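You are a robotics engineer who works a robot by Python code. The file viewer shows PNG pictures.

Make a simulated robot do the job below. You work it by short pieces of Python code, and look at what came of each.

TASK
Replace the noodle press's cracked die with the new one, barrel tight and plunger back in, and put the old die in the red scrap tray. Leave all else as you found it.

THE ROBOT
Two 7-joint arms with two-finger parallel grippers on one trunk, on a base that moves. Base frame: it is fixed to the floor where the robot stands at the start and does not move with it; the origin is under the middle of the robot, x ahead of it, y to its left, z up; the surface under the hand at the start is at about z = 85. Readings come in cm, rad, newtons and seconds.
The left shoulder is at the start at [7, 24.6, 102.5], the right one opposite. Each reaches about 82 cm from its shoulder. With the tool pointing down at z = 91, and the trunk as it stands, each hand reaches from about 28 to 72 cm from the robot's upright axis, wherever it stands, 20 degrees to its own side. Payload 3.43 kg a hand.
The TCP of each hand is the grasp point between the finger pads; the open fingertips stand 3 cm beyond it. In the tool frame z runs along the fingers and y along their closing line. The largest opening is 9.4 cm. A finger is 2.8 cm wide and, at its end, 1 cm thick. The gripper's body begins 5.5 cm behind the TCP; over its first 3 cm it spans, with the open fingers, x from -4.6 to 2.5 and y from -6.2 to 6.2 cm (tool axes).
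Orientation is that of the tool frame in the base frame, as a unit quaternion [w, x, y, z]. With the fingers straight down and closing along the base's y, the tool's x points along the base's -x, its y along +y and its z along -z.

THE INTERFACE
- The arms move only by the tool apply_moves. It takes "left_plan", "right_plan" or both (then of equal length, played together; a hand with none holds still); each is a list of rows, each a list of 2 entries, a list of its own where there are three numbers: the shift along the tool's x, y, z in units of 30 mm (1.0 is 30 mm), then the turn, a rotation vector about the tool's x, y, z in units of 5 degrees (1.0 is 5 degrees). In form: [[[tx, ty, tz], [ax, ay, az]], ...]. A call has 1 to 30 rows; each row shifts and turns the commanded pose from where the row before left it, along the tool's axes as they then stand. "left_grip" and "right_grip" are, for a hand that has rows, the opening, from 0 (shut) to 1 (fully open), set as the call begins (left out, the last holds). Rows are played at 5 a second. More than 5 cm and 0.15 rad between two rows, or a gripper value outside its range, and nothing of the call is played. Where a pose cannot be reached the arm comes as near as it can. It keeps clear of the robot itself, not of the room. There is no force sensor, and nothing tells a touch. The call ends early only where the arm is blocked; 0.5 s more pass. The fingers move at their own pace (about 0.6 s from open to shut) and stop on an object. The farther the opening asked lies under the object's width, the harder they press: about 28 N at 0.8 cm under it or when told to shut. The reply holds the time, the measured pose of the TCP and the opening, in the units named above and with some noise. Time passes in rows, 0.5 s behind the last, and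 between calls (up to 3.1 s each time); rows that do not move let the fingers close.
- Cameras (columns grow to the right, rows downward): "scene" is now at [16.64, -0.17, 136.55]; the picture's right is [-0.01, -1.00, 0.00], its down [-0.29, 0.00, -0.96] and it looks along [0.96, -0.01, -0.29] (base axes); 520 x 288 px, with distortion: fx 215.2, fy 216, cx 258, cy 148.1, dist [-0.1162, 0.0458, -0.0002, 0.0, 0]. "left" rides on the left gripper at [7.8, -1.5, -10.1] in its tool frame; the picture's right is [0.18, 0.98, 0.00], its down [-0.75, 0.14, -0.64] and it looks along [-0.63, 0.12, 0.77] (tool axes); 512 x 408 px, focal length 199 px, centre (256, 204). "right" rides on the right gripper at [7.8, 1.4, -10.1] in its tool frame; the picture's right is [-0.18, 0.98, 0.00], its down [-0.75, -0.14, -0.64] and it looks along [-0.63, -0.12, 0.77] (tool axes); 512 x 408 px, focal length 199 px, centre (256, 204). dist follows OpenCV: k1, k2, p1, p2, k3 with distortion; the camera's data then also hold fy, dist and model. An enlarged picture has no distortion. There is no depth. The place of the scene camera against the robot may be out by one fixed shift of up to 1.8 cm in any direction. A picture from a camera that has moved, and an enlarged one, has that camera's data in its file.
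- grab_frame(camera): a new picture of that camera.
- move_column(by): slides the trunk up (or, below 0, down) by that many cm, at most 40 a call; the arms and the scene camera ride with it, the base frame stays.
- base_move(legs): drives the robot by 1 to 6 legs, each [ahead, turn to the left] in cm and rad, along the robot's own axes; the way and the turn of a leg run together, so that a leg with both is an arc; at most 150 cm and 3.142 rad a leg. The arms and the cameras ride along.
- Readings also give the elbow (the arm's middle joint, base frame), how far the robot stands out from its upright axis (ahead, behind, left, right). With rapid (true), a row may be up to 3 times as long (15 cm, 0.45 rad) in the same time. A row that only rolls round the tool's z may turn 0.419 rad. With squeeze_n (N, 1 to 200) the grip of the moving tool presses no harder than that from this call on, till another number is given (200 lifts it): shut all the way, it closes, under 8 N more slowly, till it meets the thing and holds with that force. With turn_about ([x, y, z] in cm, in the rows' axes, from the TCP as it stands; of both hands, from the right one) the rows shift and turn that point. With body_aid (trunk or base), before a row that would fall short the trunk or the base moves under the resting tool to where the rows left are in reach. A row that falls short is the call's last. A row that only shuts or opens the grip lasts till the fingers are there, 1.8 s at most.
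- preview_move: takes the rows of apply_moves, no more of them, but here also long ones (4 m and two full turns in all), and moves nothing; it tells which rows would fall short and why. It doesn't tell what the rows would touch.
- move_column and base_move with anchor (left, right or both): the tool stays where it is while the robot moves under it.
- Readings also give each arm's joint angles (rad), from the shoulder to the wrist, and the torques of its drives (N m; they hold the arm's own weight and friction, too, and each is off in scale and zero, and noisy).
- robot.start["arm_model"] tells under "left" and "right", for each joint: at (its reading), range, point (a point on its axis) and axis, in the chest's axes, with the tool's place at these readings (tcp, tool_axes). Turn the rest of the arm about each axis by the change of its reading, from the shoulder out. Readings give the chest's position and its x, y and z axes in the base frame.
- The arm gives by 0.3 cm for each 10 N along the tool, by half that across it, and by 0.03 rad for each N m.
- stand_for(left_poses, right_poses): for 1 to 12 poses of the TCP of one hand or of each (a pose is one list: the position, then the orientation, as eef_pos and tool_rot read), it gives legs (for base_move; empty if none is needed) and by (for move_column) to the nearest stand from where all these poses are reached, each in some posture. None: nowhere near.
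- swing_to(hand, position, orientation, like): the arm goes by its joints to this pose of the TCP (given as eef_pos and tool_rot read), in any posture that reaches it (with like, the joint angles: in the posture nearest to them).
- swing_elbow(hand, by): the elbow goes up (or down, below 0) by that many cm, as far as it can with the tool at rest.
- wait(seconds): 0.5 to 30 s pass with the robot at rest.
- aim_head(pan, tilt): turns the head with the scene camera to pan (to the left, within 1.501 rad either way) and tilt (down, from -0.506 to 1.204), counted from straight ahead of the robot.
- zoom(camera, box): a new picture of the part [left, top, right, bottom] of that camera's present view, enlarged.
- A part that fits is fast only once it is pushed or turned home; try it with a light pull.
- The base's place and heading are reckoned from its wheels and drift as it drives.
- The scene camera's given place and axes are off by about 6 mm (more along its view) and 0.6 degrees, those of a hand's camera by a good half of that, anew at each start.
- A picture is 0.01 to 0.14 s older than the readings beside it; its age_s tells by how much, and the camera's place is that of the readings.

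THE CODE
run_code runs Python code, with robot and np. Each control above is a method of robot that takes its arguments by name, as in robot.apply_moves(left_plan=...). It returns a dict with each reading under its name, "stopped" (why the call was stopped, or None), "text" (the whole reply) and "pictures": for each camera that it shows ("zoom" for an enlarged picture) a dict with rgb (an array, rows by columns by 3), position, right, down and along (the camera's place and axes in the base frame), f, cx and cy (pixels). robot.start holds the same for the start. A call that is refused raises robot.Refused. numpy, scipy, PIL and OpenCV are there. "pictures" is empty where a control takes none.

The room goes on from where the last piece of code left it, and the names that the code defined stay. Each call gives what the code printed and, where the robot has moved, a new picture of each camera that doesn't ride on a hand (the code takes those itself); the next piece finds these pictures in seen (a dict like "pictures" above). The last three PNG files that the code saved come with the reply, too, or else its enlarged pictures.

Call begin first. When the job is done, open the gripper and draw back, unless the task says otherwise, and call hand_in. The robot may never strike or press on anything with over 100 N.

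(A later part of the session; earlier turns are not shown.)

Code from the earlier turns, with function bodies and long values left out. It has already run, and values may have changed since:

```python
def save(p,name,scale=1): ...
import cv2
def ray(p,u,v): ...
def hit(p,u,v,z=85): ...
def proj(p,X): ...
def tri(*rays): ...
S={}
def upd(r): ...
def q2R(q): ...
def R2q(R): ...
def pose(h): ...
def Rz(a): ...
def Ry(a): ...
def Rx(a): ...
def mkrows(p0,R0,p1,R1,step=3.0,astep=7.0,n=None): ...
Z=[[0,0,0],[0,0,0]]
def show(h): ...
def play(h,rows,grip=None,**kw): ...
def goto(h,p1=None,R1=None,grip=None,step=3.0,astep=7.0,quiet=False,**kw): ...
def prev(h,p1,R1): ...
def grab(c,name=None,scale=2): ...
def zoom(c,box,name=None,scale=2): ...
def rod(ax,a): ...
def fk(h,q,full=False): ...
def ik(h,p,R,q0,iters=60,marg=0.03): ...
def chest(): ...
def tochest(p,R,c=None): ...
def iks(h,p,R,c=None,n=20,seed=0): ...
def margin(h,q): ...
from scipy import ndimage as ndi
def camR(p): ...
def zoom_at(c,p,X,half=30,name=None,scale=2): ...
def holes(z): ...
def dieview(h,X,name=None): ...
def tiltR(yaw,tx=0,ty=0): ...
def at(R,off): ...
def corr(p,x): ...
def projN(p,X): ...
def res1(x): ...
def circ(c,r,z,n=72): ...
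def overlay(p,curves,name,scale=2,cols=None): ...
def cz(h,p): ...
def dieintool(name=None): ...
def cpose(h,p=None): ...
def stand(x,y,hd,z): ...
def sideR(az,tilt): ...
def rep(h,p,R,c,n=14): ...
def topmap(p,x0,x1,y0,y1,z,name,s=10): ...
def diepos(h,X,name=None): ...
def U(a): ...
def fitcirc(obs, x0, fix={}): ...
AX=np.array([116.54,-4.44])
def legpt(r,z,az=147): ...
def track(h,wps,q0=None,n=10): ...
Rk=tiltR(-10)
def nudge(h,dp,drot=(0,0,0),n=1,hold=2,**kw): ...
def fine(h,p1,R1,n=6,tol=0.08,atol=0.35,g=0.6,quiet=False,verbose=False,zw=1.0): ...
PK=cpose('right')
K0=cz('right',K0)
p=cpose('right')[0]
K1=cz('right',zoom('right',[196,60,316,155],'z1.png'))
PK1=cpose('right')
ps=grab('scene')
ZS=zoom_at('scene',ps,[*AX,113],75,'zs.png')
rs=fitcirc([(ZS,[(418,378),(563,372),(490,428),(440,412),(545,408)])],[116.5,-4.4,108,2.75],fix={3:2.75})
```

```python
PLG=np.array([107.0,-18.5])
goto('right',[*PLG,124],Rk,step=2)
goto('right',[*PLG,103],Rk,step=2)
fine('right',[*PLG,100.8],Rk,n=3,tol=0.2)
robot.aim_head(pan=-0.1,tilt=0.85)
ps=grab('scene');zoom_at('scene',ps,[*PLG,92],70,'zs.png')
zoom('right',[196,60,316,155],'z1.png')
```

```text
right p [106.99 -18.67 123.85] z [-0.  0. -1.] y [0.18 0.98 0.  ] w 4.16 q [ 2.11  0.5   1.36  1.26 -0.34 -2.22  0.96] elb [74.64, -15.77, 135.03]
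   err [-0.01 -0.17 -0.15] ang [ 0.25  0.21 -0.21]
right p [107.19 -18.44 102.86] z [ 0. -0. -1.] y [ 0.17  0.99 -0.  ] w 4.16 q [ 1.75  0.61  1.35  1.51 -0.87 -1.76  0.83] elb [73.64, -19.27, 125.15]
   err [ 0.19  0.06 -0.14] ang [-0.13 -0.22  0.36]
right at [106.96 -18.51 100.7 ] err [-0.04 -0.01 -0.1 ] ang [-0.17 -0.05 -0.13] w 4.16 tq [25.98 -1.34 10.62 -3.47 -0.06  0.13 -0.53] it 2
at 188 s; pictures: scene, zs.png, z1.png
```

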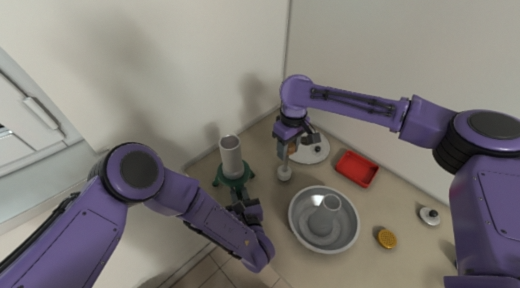

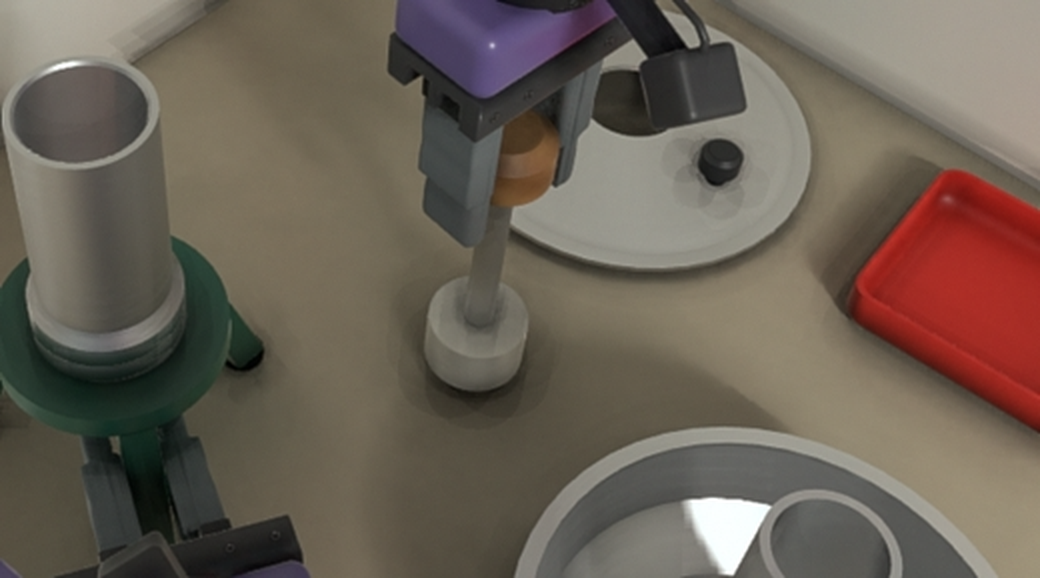

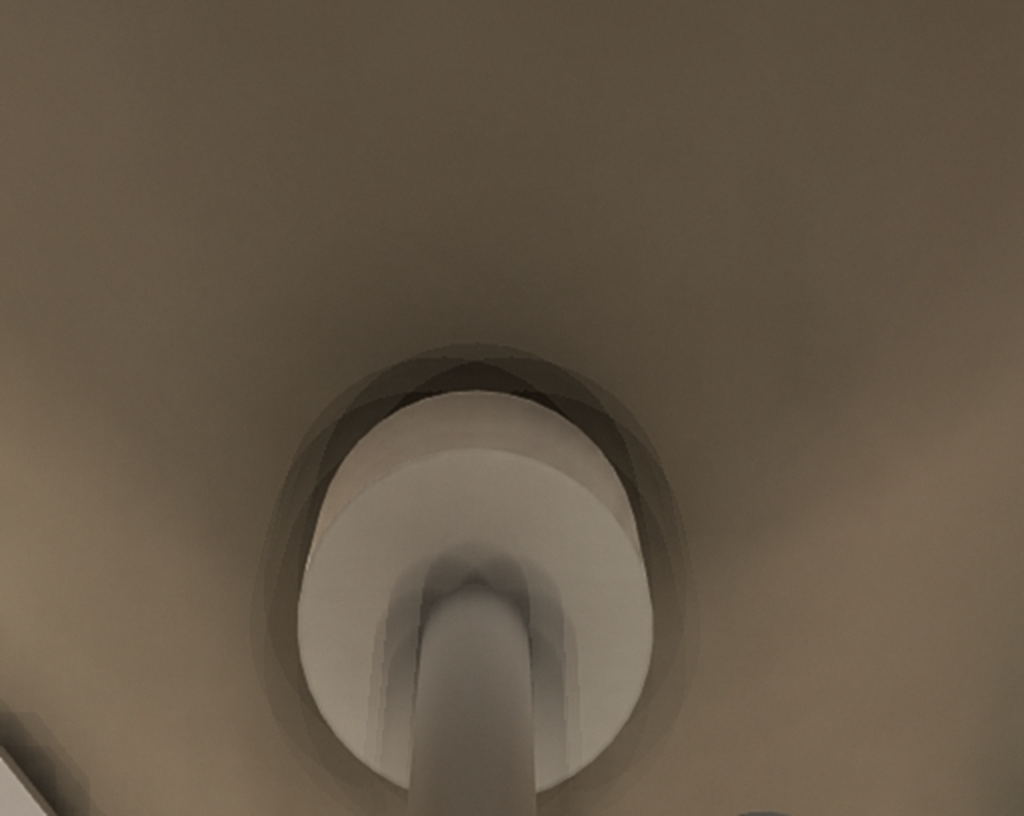

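```python
def tq(h,n=1):
    T=[np.array(S[h+'_joint torques'])]
    for i in range(n-1): grab(h);T.append(np.array(S[h+'_joint torques']))
    return np.mean(T,0)
def wrench(h,dt):
    cp,cR=chest();pp,RR,pts,axs=fk(h,S[h+'_joint angles'],True)
    J=np.vstack([cR@np.cross(axs,pp-pts).T/100,cR@axs.T])
    W=1/np.array([0.8,0.8,0.5,0.4,0.1,0.1,0.05])
    A=np.vstack([(-J.T)*W[:,None],np.diag([1/30]*3+[1/0.5,1/0.5,1/1.0])])
    return np.linalg.lstsq(A,np.r_[dt*W,np.zeros(6)],rcond=None)[0]
def descend(h,zmin,step=0.15,flim=5,t0=None,maxn=14):
    t0=tq(h) if t0 is None else t0
    for i in range(maxn):
        nudge(h,[0,0,-step],hold=1);p=cpose(h)[0];w=wrench(h,tq(h)-t0);print(p,'F',w[:3],'M',w[3:])
        if w[2]>flim or p[2]<=zmin: break
    return p,w
descend('right',99.85,0.15,5)
zoom('right',[176,110,336,238],'z1.png')
```

```text
[107.04 -18.5  100.74] F [0.9  0.14 1.05] M [ 0.02  0.24 -0.01]
[107.08 -18.62 100.51] F [-0.5  -0.08  1.17] M [ 0.08  0.02 -0.04]
[107.14 -18.44 100.41] F [ 1.27 -0.02  0.67] M [ 0.02  0.28 -0.01]
[107.05 -18.52 100.23] F [ 0.81 -0.5  -1.  ] M [ 0.16  0.01 -0.  ]
[107.03 -18.43  99.98] F [ 0.9  -0.41  0.86] M [ 0.1   0.22 -0.03]
[107.16 -18.46  99.96] F [-0.61  0.14  0.98] M [-0.01 -0.01 -0.04]
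[107.   -18.67  99.75] F [ 1.74 -0.7   0.95] M [ 0.14  0.35 -0.02]
at 192 s; pictures: scene, z1.png
```

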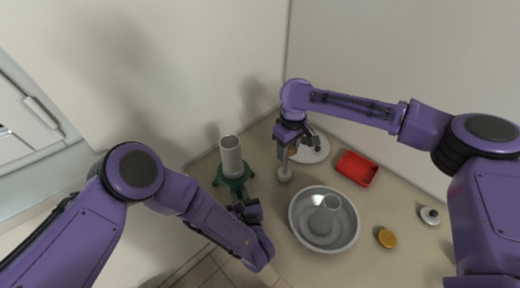

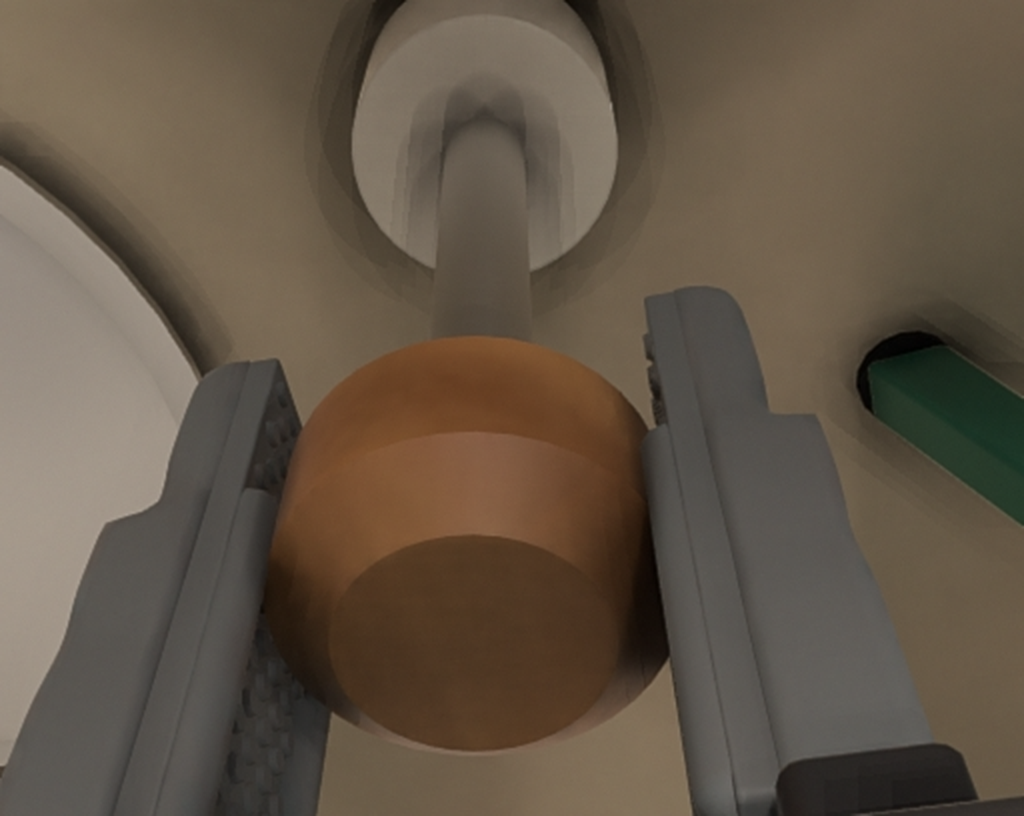

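```python
T0=np.array([25.98,-1.34,10.62,-3.47,-0.06,0.13,-0.53])
descend('right',99.1,0.15,4,t0=T0)
zoom('right',[176,110,336,238],'z1.png')
ps=grab('scene');zoom_at('scene',ps,[*PLG,87],35,'zs.png')
```

```text
[107.01 -18.69  99.75] F [-0.6   0.62  6.11] M [-0.12  0.06 -0.06]
at 192 s; pictures: scene, z1.png, zs.png
```

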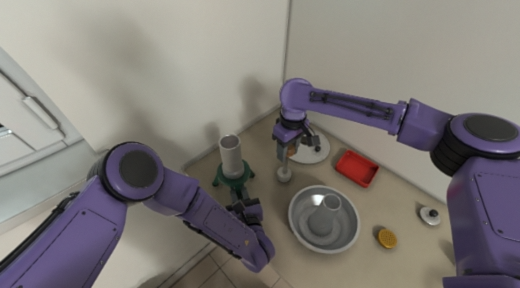

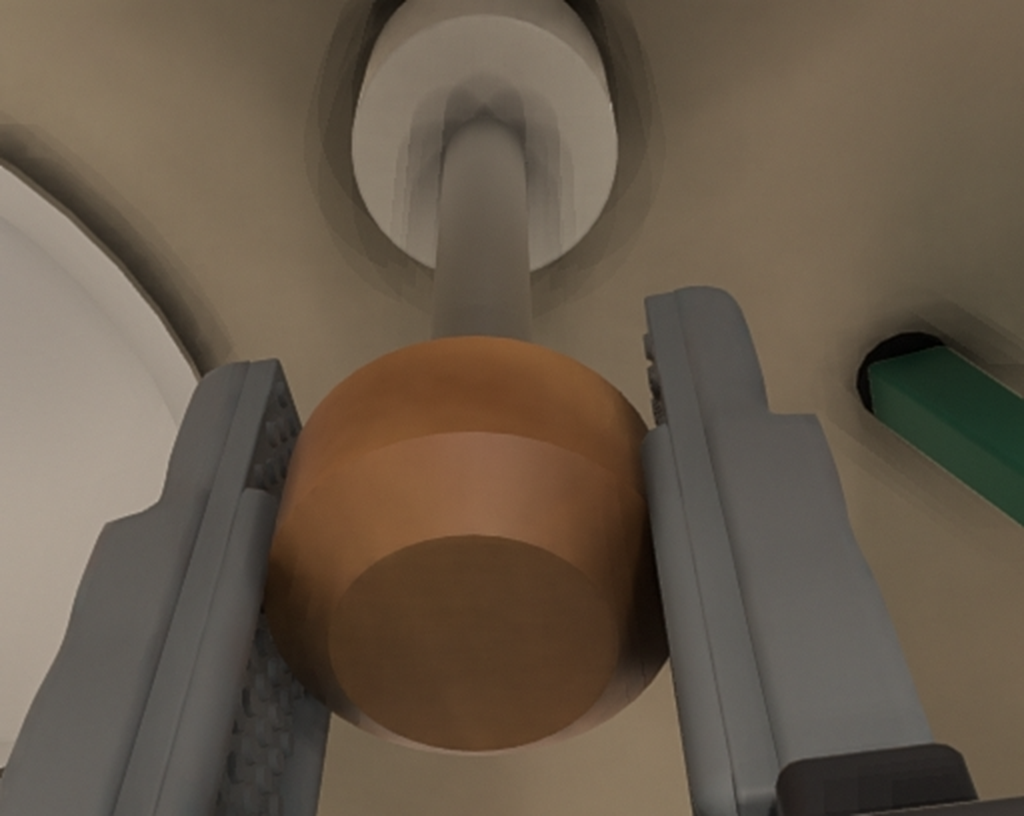

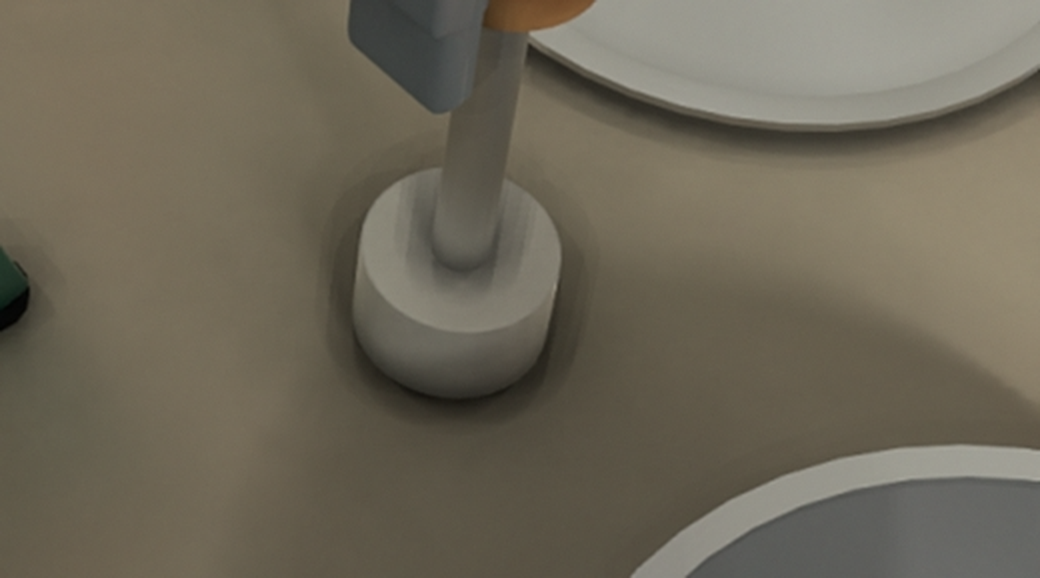

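```python
PLGZ=cpose('right')
nudge('right',[0,0,0.1],hold=1)
play('right',[Z]*3,grip=0.5)
play('right',[Z]*3,grip=0.75)
zoom('right',[176,90,336,218],'z0.png')
nudge('right',[0,0,7],n=6)
p=grab('right');PLGV=cz('right',zoom_at('right',p,[*PLG,94],60,'z1.png'))
goto('right',[*PLG,116],Rk)
goto('right',[*AX,114],Rk,grip=0.85)
upd(robot.wait(seconds=0.5))
p=grab('right');z=zoom_at('right',p,[*AX,104],65);q=cz('right',z);B0=q
overlay(q,[circ(AX,2.4,108),circ(AX,2.75,108),circ(AX,4.96,95.32)],'o0.png')
```

```text
right p [107.01 -18.59 116.06] z [ 0.01  0.   -1.  ] y [0.17 0.98 0.  ] w 7.02 q [ 1.97  0.58  1.38  1.42 -0.57 -2.02  0.91] elb [73.47, -17.89, 131.32]
   err [ 0.01 -0.09  0.06] ang [ 0.2  -0.36  0.02]
right p [116.57  -4.41 113.93] z [ 0. -0. -1.] y [ 0.18  0.98 -0.  ] w 7.94 q [ 1.96  0.16  1.38  1.25 -0.55 -1.92  1.1 ] elb [83.79, -11.39, 131.58]
   err [ 0.03  0.03 -0.07] ang [-0.13 -0.22 -0.21]
at 201 s; pictures: scene, z0.png, z1.png, o0.png
```

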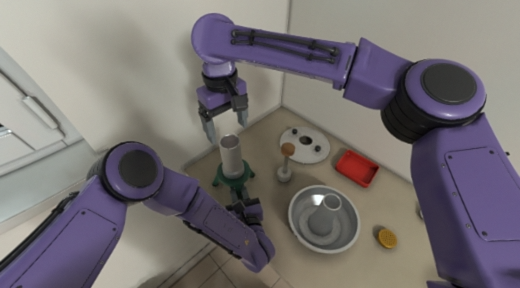

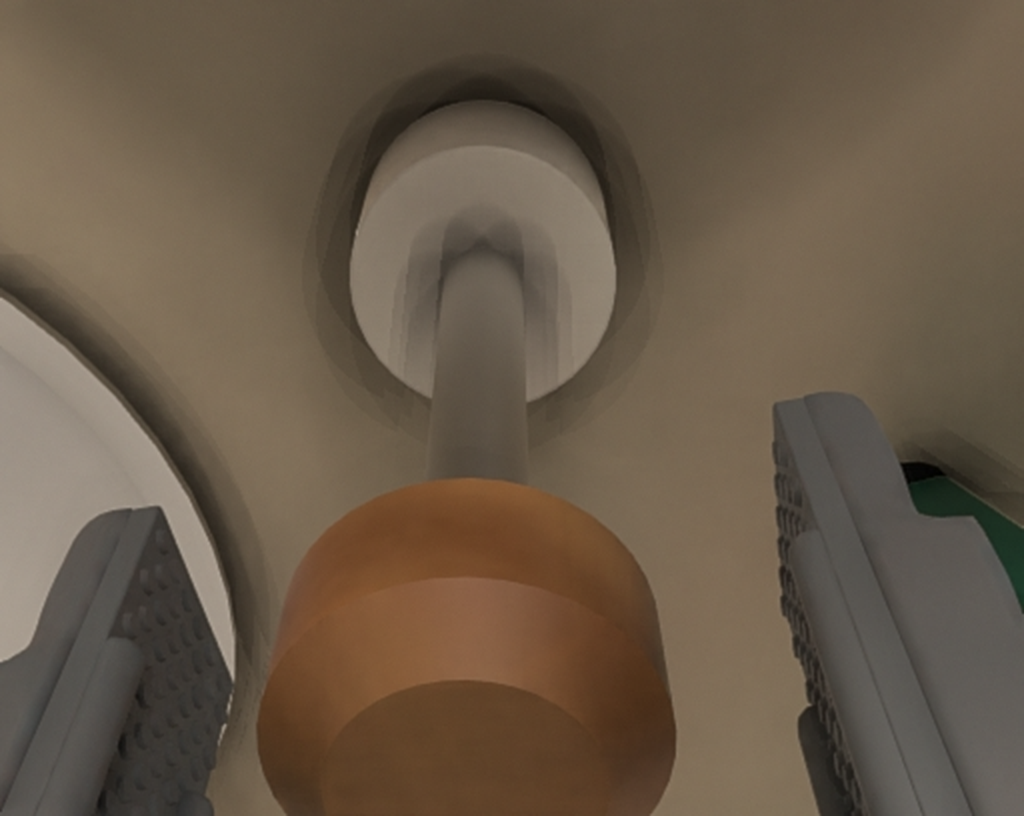

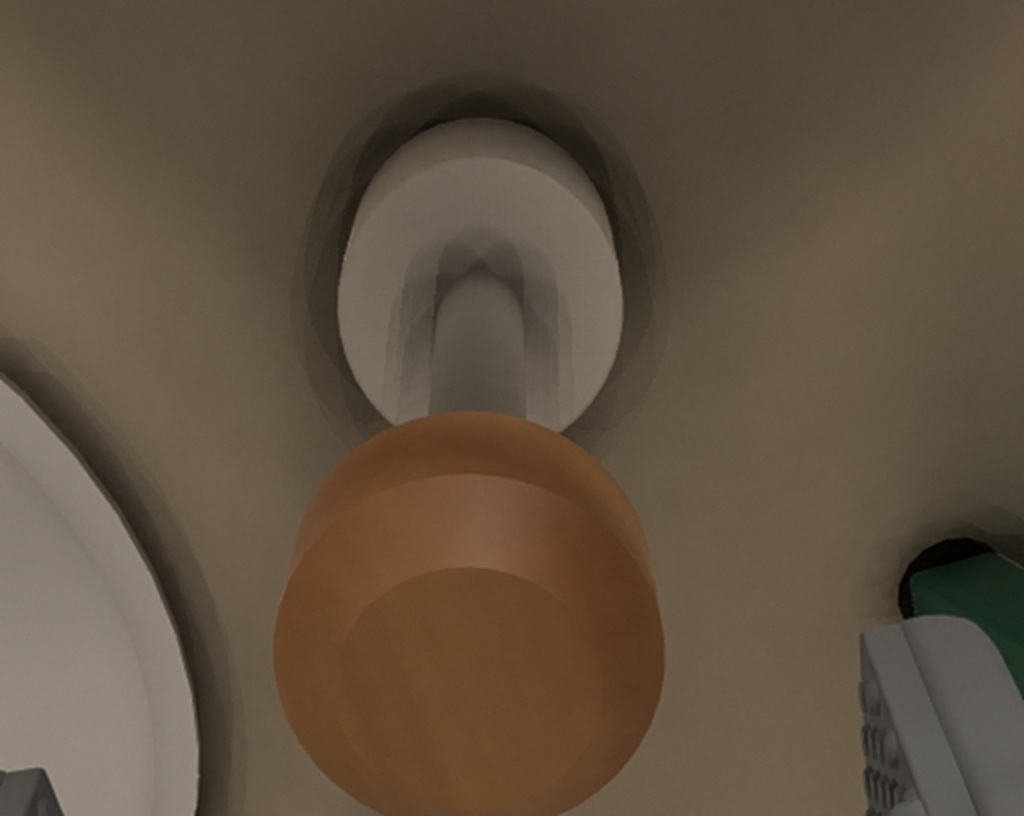

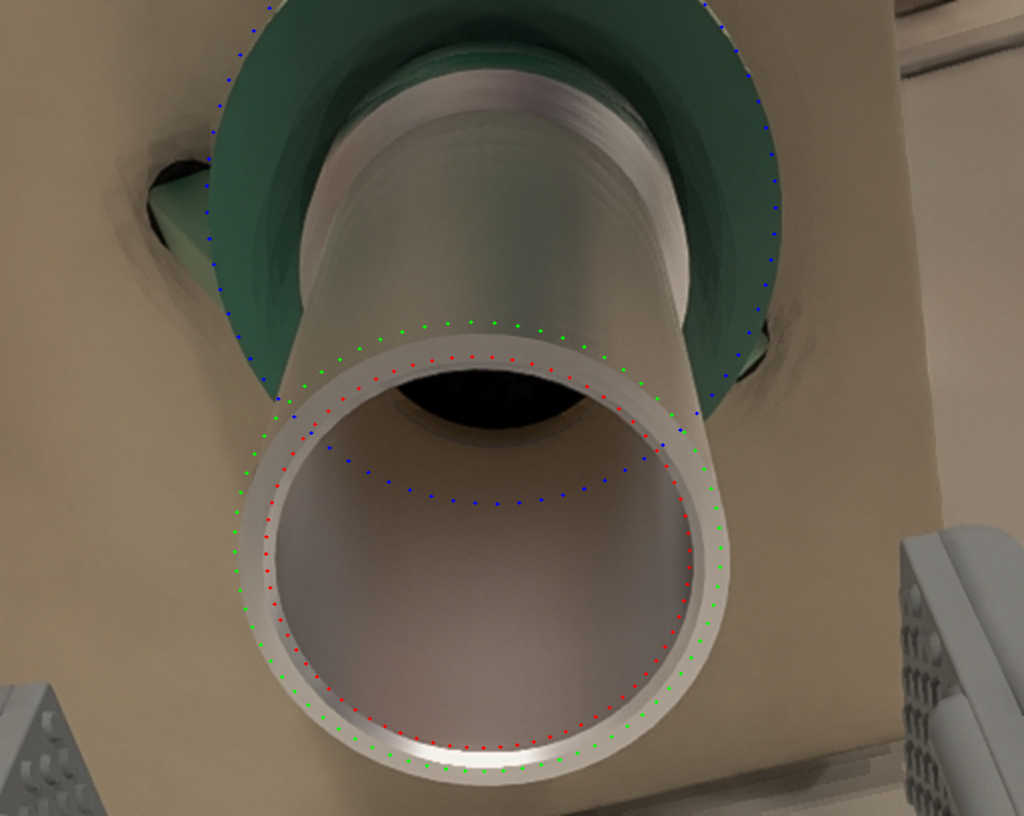

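```python
t=fitcirc([(B0,[(240,555),(730,565),(480,333),(484,785),(310,398),(660,405),(310,718),(655,725)])],[*AX,108,2.75],fix={2:108})
print(prev('right',[*AX,114],tiltR(-100))['text'])
goto('right',[*AX,114],tiltR(-100));upd(robot.wait(seconds=0.5))
p=grab('right');z=zoom_at('right',p,[*AX,104],65,'z0.png');B1=cz('right',z)
```

```text
[116.73  -4.43 108.     2.8 ] rms px 0.45
every row is in reach
right p [116.7   -4.38 114.13] z [-0.01  0.   -1.  ] y [ 0.99 -0.17 -0.01] w 7.94 q [ 2.21  0.05  1.01  1.23 -0.28 -1.67  2.41] elb [83.26, -7.31, 137.18]
   err [0.16 0.06 0.13] ang [0.03 0.32 0.18]
at 205 s; pictures: scene, z0.png
```

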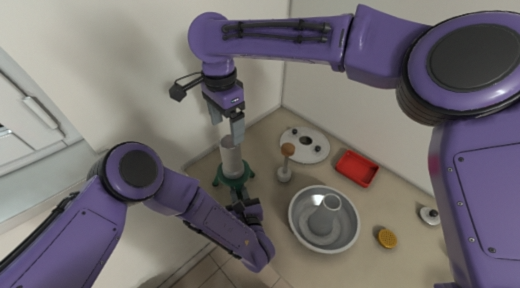

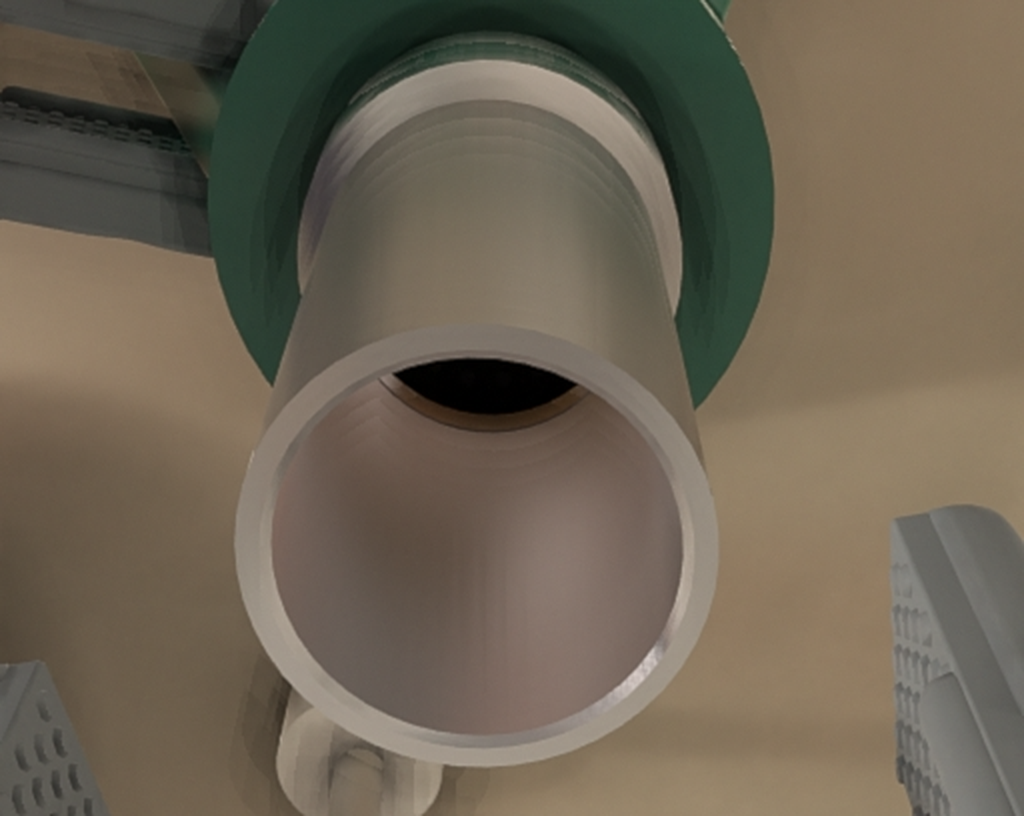

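```python
o0=(B0,[(240,555),(730,565),(480,333),(484,785)]);o1=(B1,[(235,540),(718,545),(476,324),(478,767)])
t=fitcirc([o0,o1],[*AX,108,2.75]);RIM0=t
fitcirc([o1],[*AX,108,2.75],fix={2:108})
AX=(t[:2]+np.array([116.6,-4.44]))/2;print(AX)
Rb=tiltR(-100)
goto('right',[*AX,107],Rb,step=1.5,quiet=True)
fine('right',[*AX,105.4],Rb,tol=0.1)
T0=tq('right',3);TL0=tq('left',3)
play('right',[Z]*8,grip=0.0,squeeze_n=7);print(S['right_width'],cpose('right')[0],wrench('right',tq('right')-T0))
play('right',[Z]*3,grip=0.0,squeeze_n=200);print(S['right_width'],cpose('right')[0],wrench('right',tq('right')-T0),wrench('left',tq('left')-TL0))
LBOX=[146,0,386,191]
L1=zoom('left',LBOX,'l.png');R1z=zoom('right',[156,90,356,250],'r.png')
```

```text
[116.6   -4.36 108.27   2.75] rms px 0.48
[116.54  -4.49 108.     2.81] rms px 0.38
[116.6  -4.4]
right at [116.52  -4.43 105.36] err [-0.08 -0.03 -0.04] ang [-0.26  0.16 -0.01] w 7.94 tq [22.85  2.03  5.67 -6.29 -0.01  0.05 -0.52] it 2
5.59 [116.61  -4.45 105.47] [ 0.1   0.33 -4.14  0.13  0.3  -0.07]
5.59 [116.61  -4.46 105.48] [-0.51 -0.04 -4.7   0.15  0.15 -0.03] [ 0.44 -1.54  0.45  0.32  0.27 -0.06]
at 212 s; pictures: scene, l.png, r.png
```

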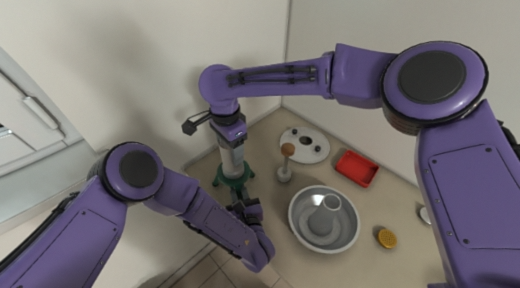

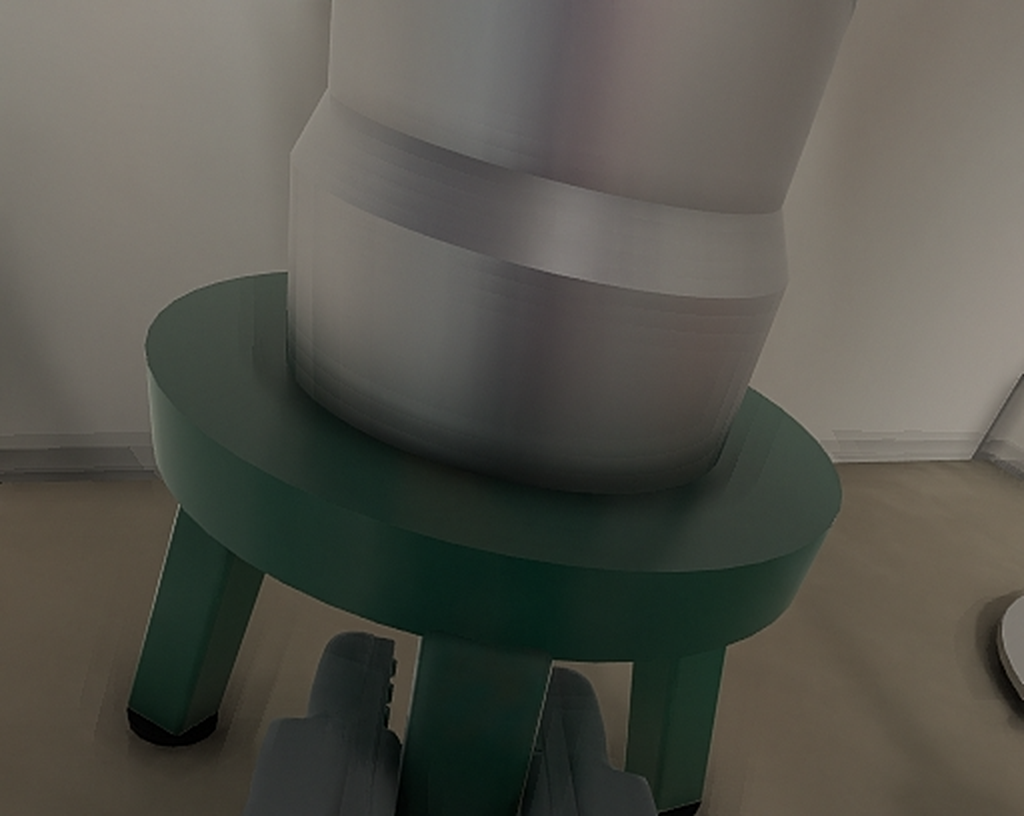

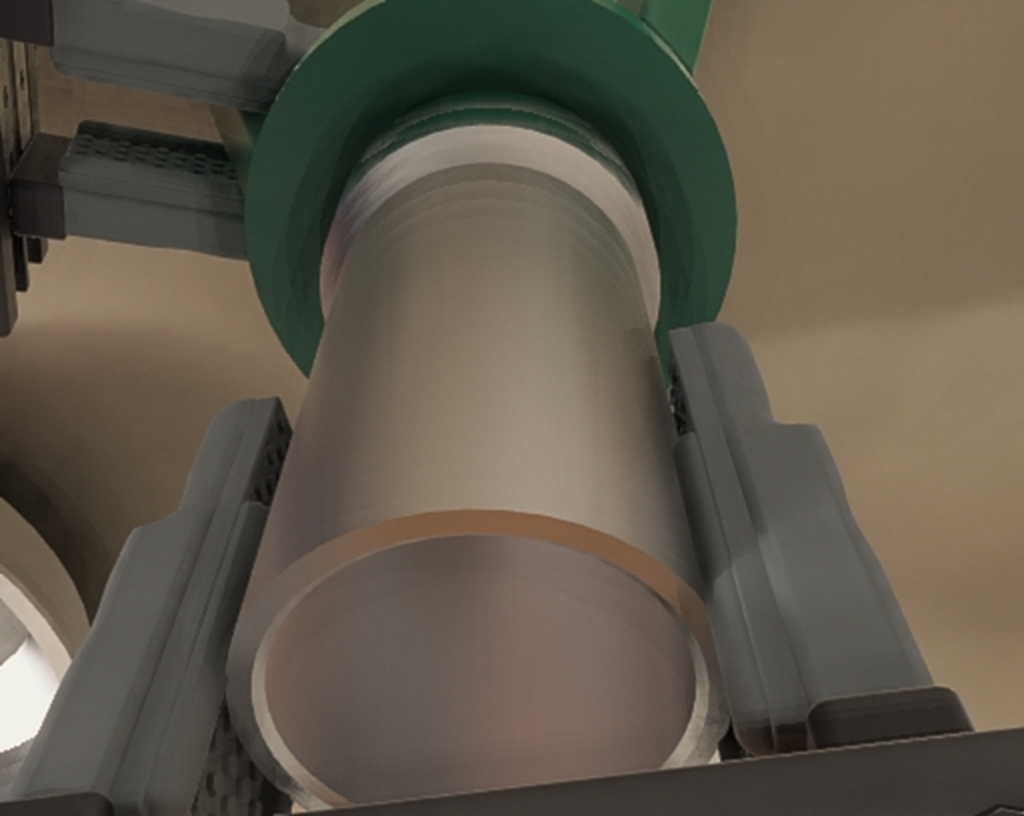

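```python
def yaw(h='right'):
    R=cpose(h)[1];return np.degrees(np.arctan2(-R[0,1],R[1,1]))
def turn(deg,dz=0,rate=3,hold=1):
    n=max(1,int(np.ceil(abs(deg)/rate)))
    return play('right',[[[0,0,-dz/n/3],[0,0,-deg/n/5]]]*n+[Z]*hold)
def status(T=None):
    T=T0 if T is None else T
    p,R=cpose('right');print('yaw %.1f'%yaw(),p,'z',R[:2,2]*57.3,'w',S['right_width'],'q7',S['right_joint angles'][6],'t7 %.2f'%(S['right_joint torques'][6]-T[6]),'R',wrench('right',tq('right')-T),'| L',wrench('left',tq('left')-TL0),S['left_width'])
for i in range(7):
    r=turn(2.5);status()
    if r.get('stopped'): break
zoom('left',LBOX,'l.png')
```

```text
yaw -98.5 [116.69  -4.54 105.48] z [-0.23 -0.17] w 5.59 q7 2.367 t7 -0.26 R [-0.03  0.35 -2.94  0.21  0.61 -0.26] | L [ 1.26 -2.93  1.52  0.44  0.42  0.04] 2.04
yaw -96.0 [116.53  -4.42 105.49] z [-0.15 -0.29] w 5.59 q7 2.328 t7 -0.29 R [-0.39  0.5  -5.75  0.14  0.04 -0.29] | L [ 1.73 -3.35  0.15  0.46  0.25 -0.18] 2.04
yaw -93.5 [116.6   -4.41 105.34] z [-0.1  -0.21] w 5.59 q7 2.29 t7 -0.28 R [-0.19  0.16 -2.34  0.27  0.28 -0.28] | L [ 1.79 -2.68 -0.24  0.23  0.35 -0.44] 2.04
yaw -90.9 [116.59  -4.55 105.4 ] z [-0.19 -0.36] w 5.59 q7 2.25 t7 -0.23 R [-0.43  0.22 -1.87  0.17  0.01 -0.23] | L [ 0.9  -4.49 -0.89  0.45  0.28 -0.18] 2.04
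yaw -88.4 [116.57  -4.58 105.44] z [-0.09 -0.26] w 5.59 q7 2.21 t7 -0.18 R [-1.11  0.48 -0.39  0.39  0.51 -0.18] | L [-0.44 -2.67  0.53 -0.18 -0.16  0.57] 2.04
yaw -85.8 [116.58  -4.43 105.37] z [-0.13 -0.3 ] w 5.59 q7 2.169 t7 -0.23 R [-0.39 -0.03 -0.74  0.33  0.53 -0.23] | L [-0.36 -1.04  0.66 -0.05  0.02  0.04] 2.04
yaw -83.2 [116.6   -4.47 105.28] z [-0.18 -0.19] w 5.59 q7 2.126 t7 -0.18 R [-0.58  1.4  -2.55  0.03  0.07 -0.18] | L [ 2.59 -3.83 -1.41  0.42  0.46 -0.7 ] 2.04
at 217 s; pictures: scene, l.png
```

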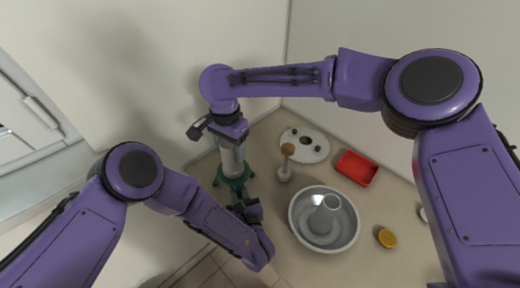

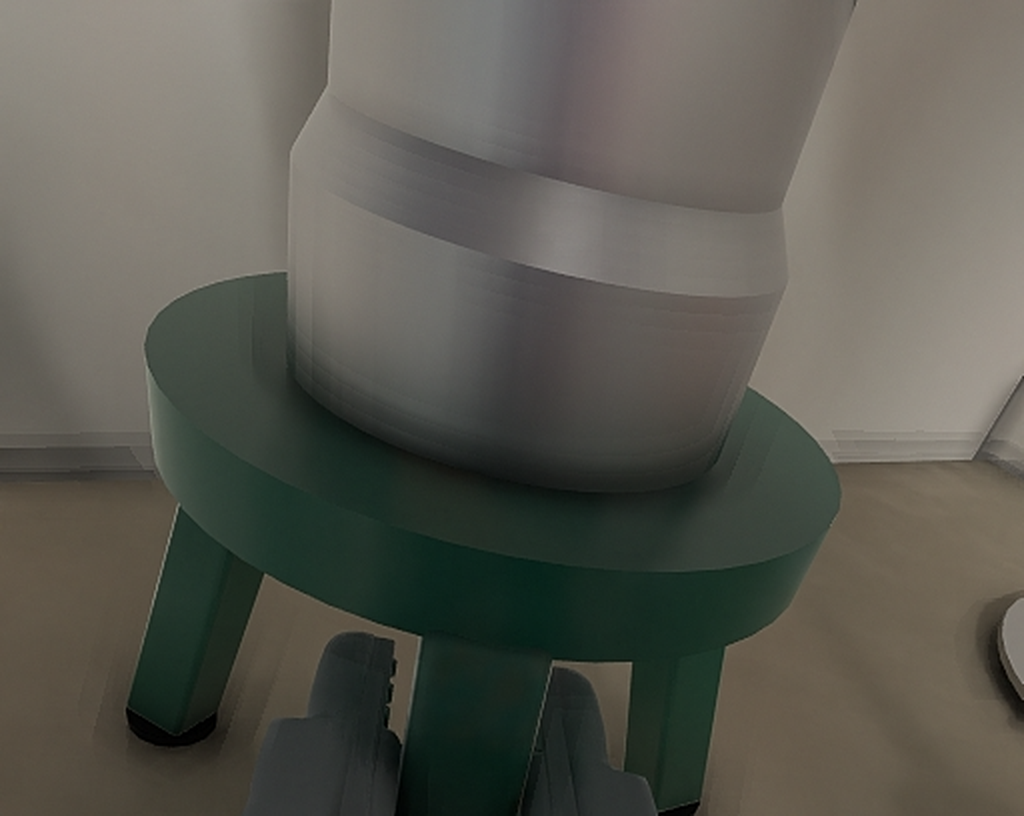

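```python
def gy(p): return ndi.gaussian_filter(cv2.cvtColor(p['rgb'],cv2.COLOR_RGB2GRAY).astype(np.float32),1.2,order=(1,0))
def vshift(p,ref,box,rng=(-70,10)):
    a=gy(ref);b=gy(p);x0,y0,x1,y1=box;A=a[y0:y1,x0:x1];A=A-A.mean();best=[]
    ds=np.arange(rng[0],rng[1],0.25)
    for d in ds:
        M=np.float32([[1,0,x0-0.16*d],[0,1,y0+d]]);B=cv2.warpAffine(b,M,(x1-x0,y1-y0),flags=cv2.INTER_LINEAR|cv2.WARP_INVERSE_MAP,borderMode=cv2.BORDER_REPLICATE);B=B-B.mean()
        best.append((A*B).sum()/np.sqrt((A*A).sum()*(B*B).sum()+1e-9))
    i=int(np.argmax(best));return -ds[i],round(float(best[i]),2)
def rise(name=None):
    z=zoom('left',LBOX,name)
    a=vshift(z,L1,(200,60,380,165),(-55,8));b=vshift(z,L1,(150,240,380,305),(-8,8))
    print('   barrel px',a,'ring px',b,'rise cm ~%.3f'%((a[0]-b[0])/52));return (a[0]-b[0])/52
rise()
for i in range(4):
    r=turn(20,dz=0.02,rate=4);status();rise('l.png')
    if r.get('stopped'): break
```

```text
barrel px (np.float64(0.75), 0.99) ring px (np.float64(-0.0), 0.98) rise cm ~0.014
yaw -62.5 [116.62  -4.5  105.43] z [-0.07 -0.18] w 5.59 q7 1.819 t7 -0.08 R [-0.93 -0.23 -1.14  0.43  0.38 -0.09] | L [ 0.66 -1.83  0.3   0.04  0.01  0.09] 2.04
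   barrel px (np.float64(1.75), 0.99) ring px (np.float64(-0.0), 0.97) rise cm ~0.034
yaw -42.6 [116.44  -4.47 105.38] z [ 0.06 -0.22] w 5.59 q7 1.518 t7 -0.08 R [ 1.57 -2.37 -4.63  0.62  0.38 -0.09] | L [ 1.62 -2.9  -0.27  0.53  0.59 -0.51] 2.04
   barrel px (np.float64(2.5), 0.98) ring px (np.float64(-0.0), 0.94) rise cm ~0.048
yaw -22.7 [116.46  -4.5  105.38] z [ 0.11 -0.05] w 5.59 q7 1.21 t7 -0.07 R [ 0.73 -2.25 -3.42  0.68  0.35 -0.08] | L [ 0.76 -4.29 -0.35  0.51  0.45 -0.28] 2.04
   barrel px (np.float64(3.5), 0.98) ring px (np.float64(-0.0), 0.92) rise cm ~0.067
yaw -2.6 [116.53  -4.62 105.49] z [ 0.04 -0.05] w 5.59 q7 0.894 t7 -0.08 R [ 0.23 -2.31 -4.17  0.93  0.59 -0.09] | L [ 2.   -2.84  1.58  0.47  0.56 -0.44] 2.04
   barrel px (np.float64(4.5), 0.98) ring px (np.float64(-0.25), 0.9) rise cm ~0.091
at 223 s; pictures: scene, l.png
```

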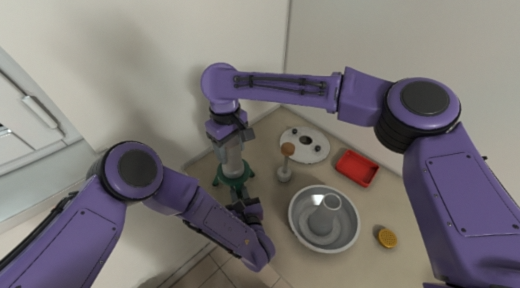

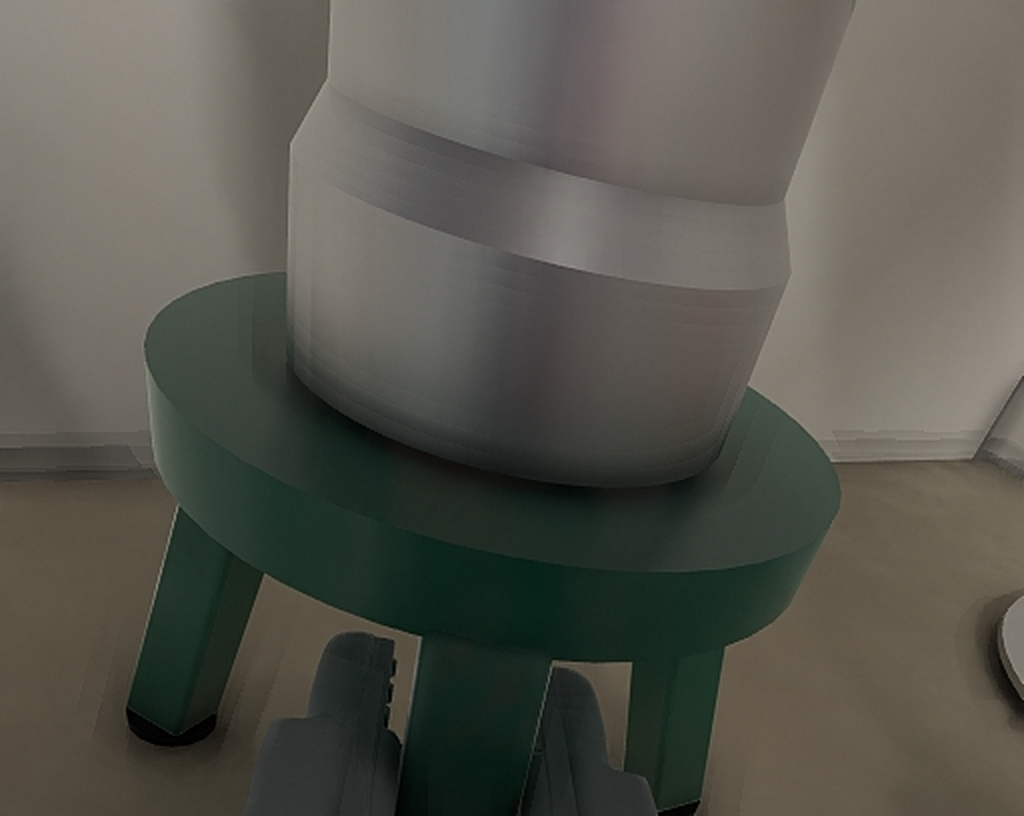

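```python
for i in range(6):
    r=turn(33,dz=0.33*33/360,rate=5.5);status();x=rise('l.png')
    if r.get('stopped') or S['right_joint angles'][6]<-2.4: break
print(S['right_elbow'])
```

```text
yaw 30.0 [116.59  -4.63 105.53] z [0.09 0.  ] w 5.56 q7 0.389 t7 -0.10 R [ 1.   -2.91 -5.9   1.02  0.56 -0.11] | L [ 2.93 -5.43  0.1   0.14 -0.05  0.1 ] 2.04
   barrel px (np.float64(6.25), 0.96) ring px (np.float64(-0.25), 0.91) rise cm ~0.125
yaw 63.2 [116.71  -4.66 105.54] z [0.06 0.06] w 5.56 q7 -0.129 t7 -0.02 R [ 3.89 -5.25 -6.56  1.3   0.65 -0.03] | L [ 2.37 -4.21  1.74  0.39  0.32 -0.38] 2.04
   barrel px (np.float64(7.75), 0.95) ring px (np.float64(-0.25), 0.92) rise cm ~0.154
yaw 96.2 [116.68  -4.57 105.55] z [-0.01  0.02] w 5.56 q7 -0.653 t7 -0.06 R [  3.55  -6.17 -10.86   1.37   0.74  -0.07] | L [ 1.71 -3.83  2.92  0.39  0.3  -0.17] 2.04
   barrel px (np.float64(9.75), 0.93) ring px (np.float64(-0.25), 0.93) rise cm ~0.192
yaw 129.3 [116.65  -4.63 105.54] z [-0.09  0.09] w 5.56 q7 -1.185 t7 -0.09 R [  2.94  -4.35 -12.02   1.25   0.83  -0.1 ] | L [ 1.66 -3.8   2.4   0.37  0.35 -0.24] 2.04
   barrel px (np.float64(11.5), 0.9) ring px (np.float64(-0.0), 0.93) rise cm ~0.221
yaw 162.3 [116.71  -4.41 105.61] z [-0.05  0.11] w 5.56 q7 -1.71 t7 -0.10 R [  2.89  -4.63 -11.89   1.37   0.86  -0.11] | L [ 2.04 -4.09  2.52  0.33  0.28 -0.16] 2.04
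   barrel px (np.float64(13.25), 0.87) ring px (np.float64(-0.0), 0.92) rise cm ~0.255
yaw -164.6 [116.57  -4.55 105.73] z [-0.16  0.03] w 5.56 q7 -2.243 t7 -0.09 R [  4.42  -6.1  -15.86   1.44   0.98  -0.1 ] | L [ 2.12 -1.56  4.09  0.26  0.38 -0.36] 2.04
   barrel px (np.float64(14.75), 0.86) ring px (np.float64(-0.0), 0.92) rise cm ~0.284
[84.78, -13.25, 117.65]
at 233 s; pictures: scene, l.png
```

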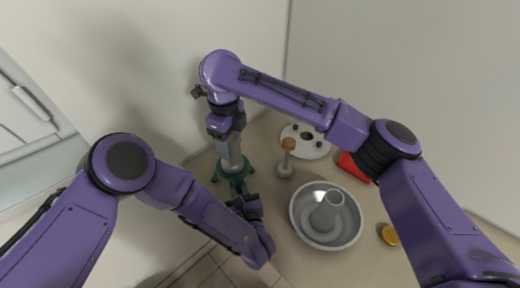

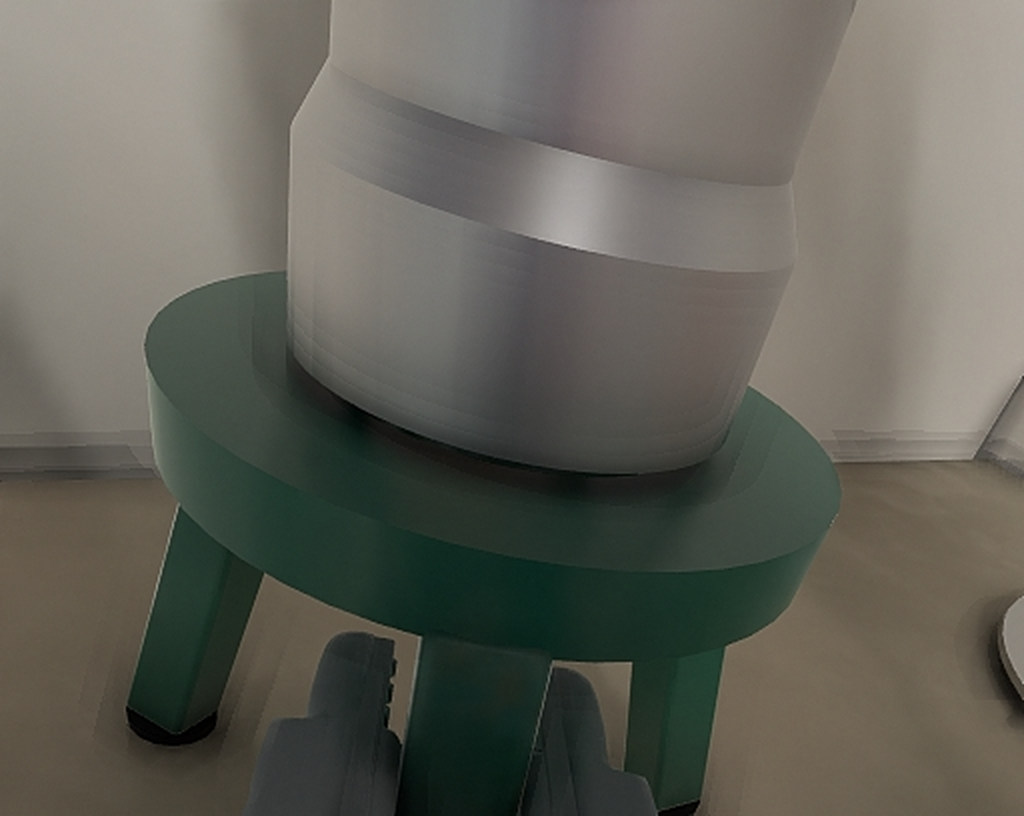

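```python
T0=tq('right',3)
nudge('right',[0,0,0.15]);status();x=rise()
nudge('right',[0,0,-0.15]);status();x=rise()
```

```text
yaw -164.5 [116.6   -4.58 105.75] z [-0.26  0.09] w 5.56 q7 -2.246 t7 0.08 R [-0.33 -0.27 -2.75  0.1   0.34  0.08] | L [ 0.45 -0.95  4.65 -0.02 -0.06  0.17] 2.04
   barrel px (np.float64(14.75), 0.86) ring px (np.float64(-0.0), 0.92) rise cm ~0.284
yaw -164.5 [116.58  -4.56 105.74] z [-0.18  0.04] w 5.56 q7 -2.246 t7 0.07 R [-0.    0.35 -0.69 -0.14 -0.2   0.07] | L [ 3.22 -4.58  1.9   0.46  0.27 -0.33] 2.04
   barrel px (np.float64(14.75), 0.86) ring px (np.float64(-0.0), 0.92) rise cm ~0.284
at 235 s; pictures: scene, 440_zoom.png, 444_zoom.png
```

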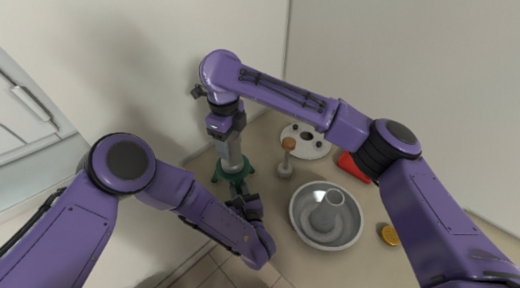

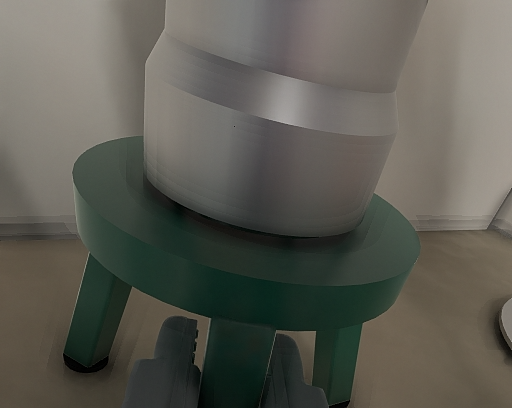

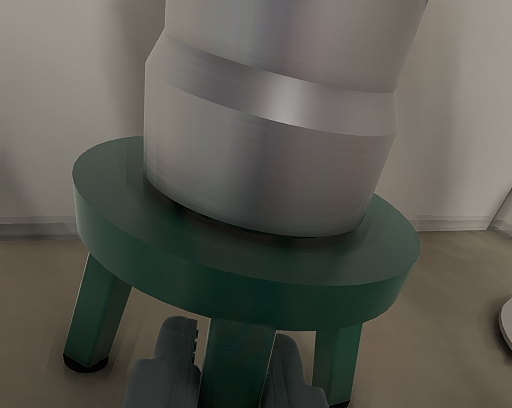

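```python
play('right',[Z]*3,grip=0.85)
turn(-296,rate=12);status();print(S['right_elbow']);rise()
T0=tq('right',3);TL0=tq('left',3)
play('right',[Z]*7,grip=0.0,squeeze_n=7)
play('right',[Z]*3,grip=0.0,squeeze_n=200);status()
nudge('right',[0,0,0.12]);status()
tot=296
for i in range(9):
    r=turn(33,dz=0.35*33/360,rate=5.5);tot+=33;print(tot,end=' ');status();x=rise('l.png')
    if r.get('stopped') or S['right_joint angles'][6]<-2.4 or x>tot*0.35/360+0.05: break
```

```text
yaw -100.6 [116.63  -4.49 105.7 ] z [-0.09 -0.12] w 7.94 q7 2.267 t7 0.07 R [-10.59  18.97   7.45  -3.62  -1.48   0.11] | L [ 2.02 -2.52  2.88  0.28  0.19 -0.27] 2.04
[85.0, -6.14, 135.0]
   barrel px (np.float64(14.75), 0.89) ring px (np.float64(0.25), 0.92) rise cm ~0.279
yaw -100.6 [116.51  -4.45 105.66] z [-0.08  0.01] w 5.52 q7 2.265 t7 -0.02 R [-2.26  2.99  0.12 -0.27 -0.07 -0.02] | L [-0.68 -2.4  -1.02 -0.05 -0.11  0.54] 2.04
yaw -100.6 [116.51  -4.45 105.66] z [-0.08  0.02] w 5.52 q7 2.265 t7 -0.01 R [-1.67  2.27 -2.27 -0.12 -0.09 -0.01] | L [ 0.16 -1.17 -0.8  -0.06 -0.03  0.18] 2.04
329 yaw -67.9 [116.61  -4.49 105.85] z [-0.16 -0.03] w 5.52 q7 1.787 t7 -0.06 R [-1.   -0.21 -6.06  0.35 -0.06 -0.07] | L [-1.43 -0.28  0.71 -0.07 -0.08  0.46] 2.04
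   barrel px (np.float64(16.5), 0.87) ring px (np.float64(0.25), 0.91) rise cm ~0.312
362 yaw -34.9 [116.52  -4.64 105.81] z [ 0.04 -0.01] w 5.51 q7 1.309 t7 -0.07 R [ 1.18 -3.82 -9.58  0.92  0.2  -0.09] | L [-1.44  2.17  1.57 -0.24 -0.17  0.44] 2.04
   barrel px (np.float64(18.25), 0.85) ring px (np.float64(0.25), 0.9) rise cm ~0.346
395 yaw -1.7 [116.54  -4.55 105.79] z [ 0.04 -0.04] w 5.51 q7 0.82 t7 -0.05 R [  1.8   -5.55 -11.84   1.16   0.31  -0.07] | L [-1.34  1.17  0.91 -0.    0.05  0.13] 2.04
   barrel px (np.float64(19.75), 0.82) ring px (np.float64(0.25), 0.88) rise cm ~0.375
428 yaw 31.1 [116.67  -4.56 105.95] z [ 0.12 -0.06] w 5.51 q7 0.309 t7 -0.06 R [  2.1   -6.27 -13.75   1.36   0.33  -0.08] | L [ 0.34 -2.38 -2.52  0.04 -0.01 -0.14] 2.04
   barrel px (np.float64(21.75), 0.81) ring px (np.float64(0.25), 0.87) rise cm ~0.413
461 yaw 64.3 [116.68  -4.49 105.83] z [0.05 0.09] w 5.51 q7 -0.195 t7 -0.06 R [  3.91  -6.89 -18.62   1.73   0.84  -0.08] | L [-1.    0.71  1.34 -0.13  0.    0.1 ] 2.04
   barrel px (np.float64(23.5), 0.79) ring px (np.float64(0.25), 0.87) rise cm ~0.447
494 yaw 97.4 [116.63  -4.42 105.96] z [0.03 0.09] w 5.51 q7 -0.703 t7 -0.03 R [  4.75  -7.16 -20.94   1.65   0.66  -0.05] | L [-2.16  1.23  2.23 -0.02  0.06  0.38] 2.04
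   barrel px (np.float64(25.25), 0.77) ring px (np.float64(0.25), 0.85) rise cm ~0.481
527 yaw 130.2 [116.75  -4.55 106.02] z [-0.03  0.18] w 5.51 q7 -1.21 t7 -0.06 R [  5.87  -6.67 -21.23   1.71   0.91  -0.08] | L [ 0.1   0.5   1.3  -0.06  0.06 -0.1 ] 2.04
   barrel px (np.float64(26.75), 0.75) ring px (np.float64(0.25), 0.85) rise cm ~0.510
560 yaw 163.2 [116.71  -4.45 105.96] z [-0.05  0.22] w 5.51 q7 -1.74 t7 -0.07 R [  5.21  -5.92 -25.32   1.74   0.89  -0.09] | L [ 0.5  -1.71  0.93  0.02  0.04  0.03] 2.04
   barrel px (np.float64(28.5), 0.74) ring px (np.float64(0.25), 0.84) rise cm ~0.543
593 yaw -163.8 [116.65  -4.55 106.06] z [-0.13  0.11] w 5.51 q7 -2.271 t7 -0.06 R [  5.79  -6.7  -24.79   1.72   1.01  -0.08] | L [-2.35 -0.67  2.12 -0.18 -0.16  0.44] 2.04
   barrel px (np.float64(30.25), 0.73) ring px (np.float64(0.25), 0.84) rise cm ~0.577
at 261 s; pictures: scene, l.png
```

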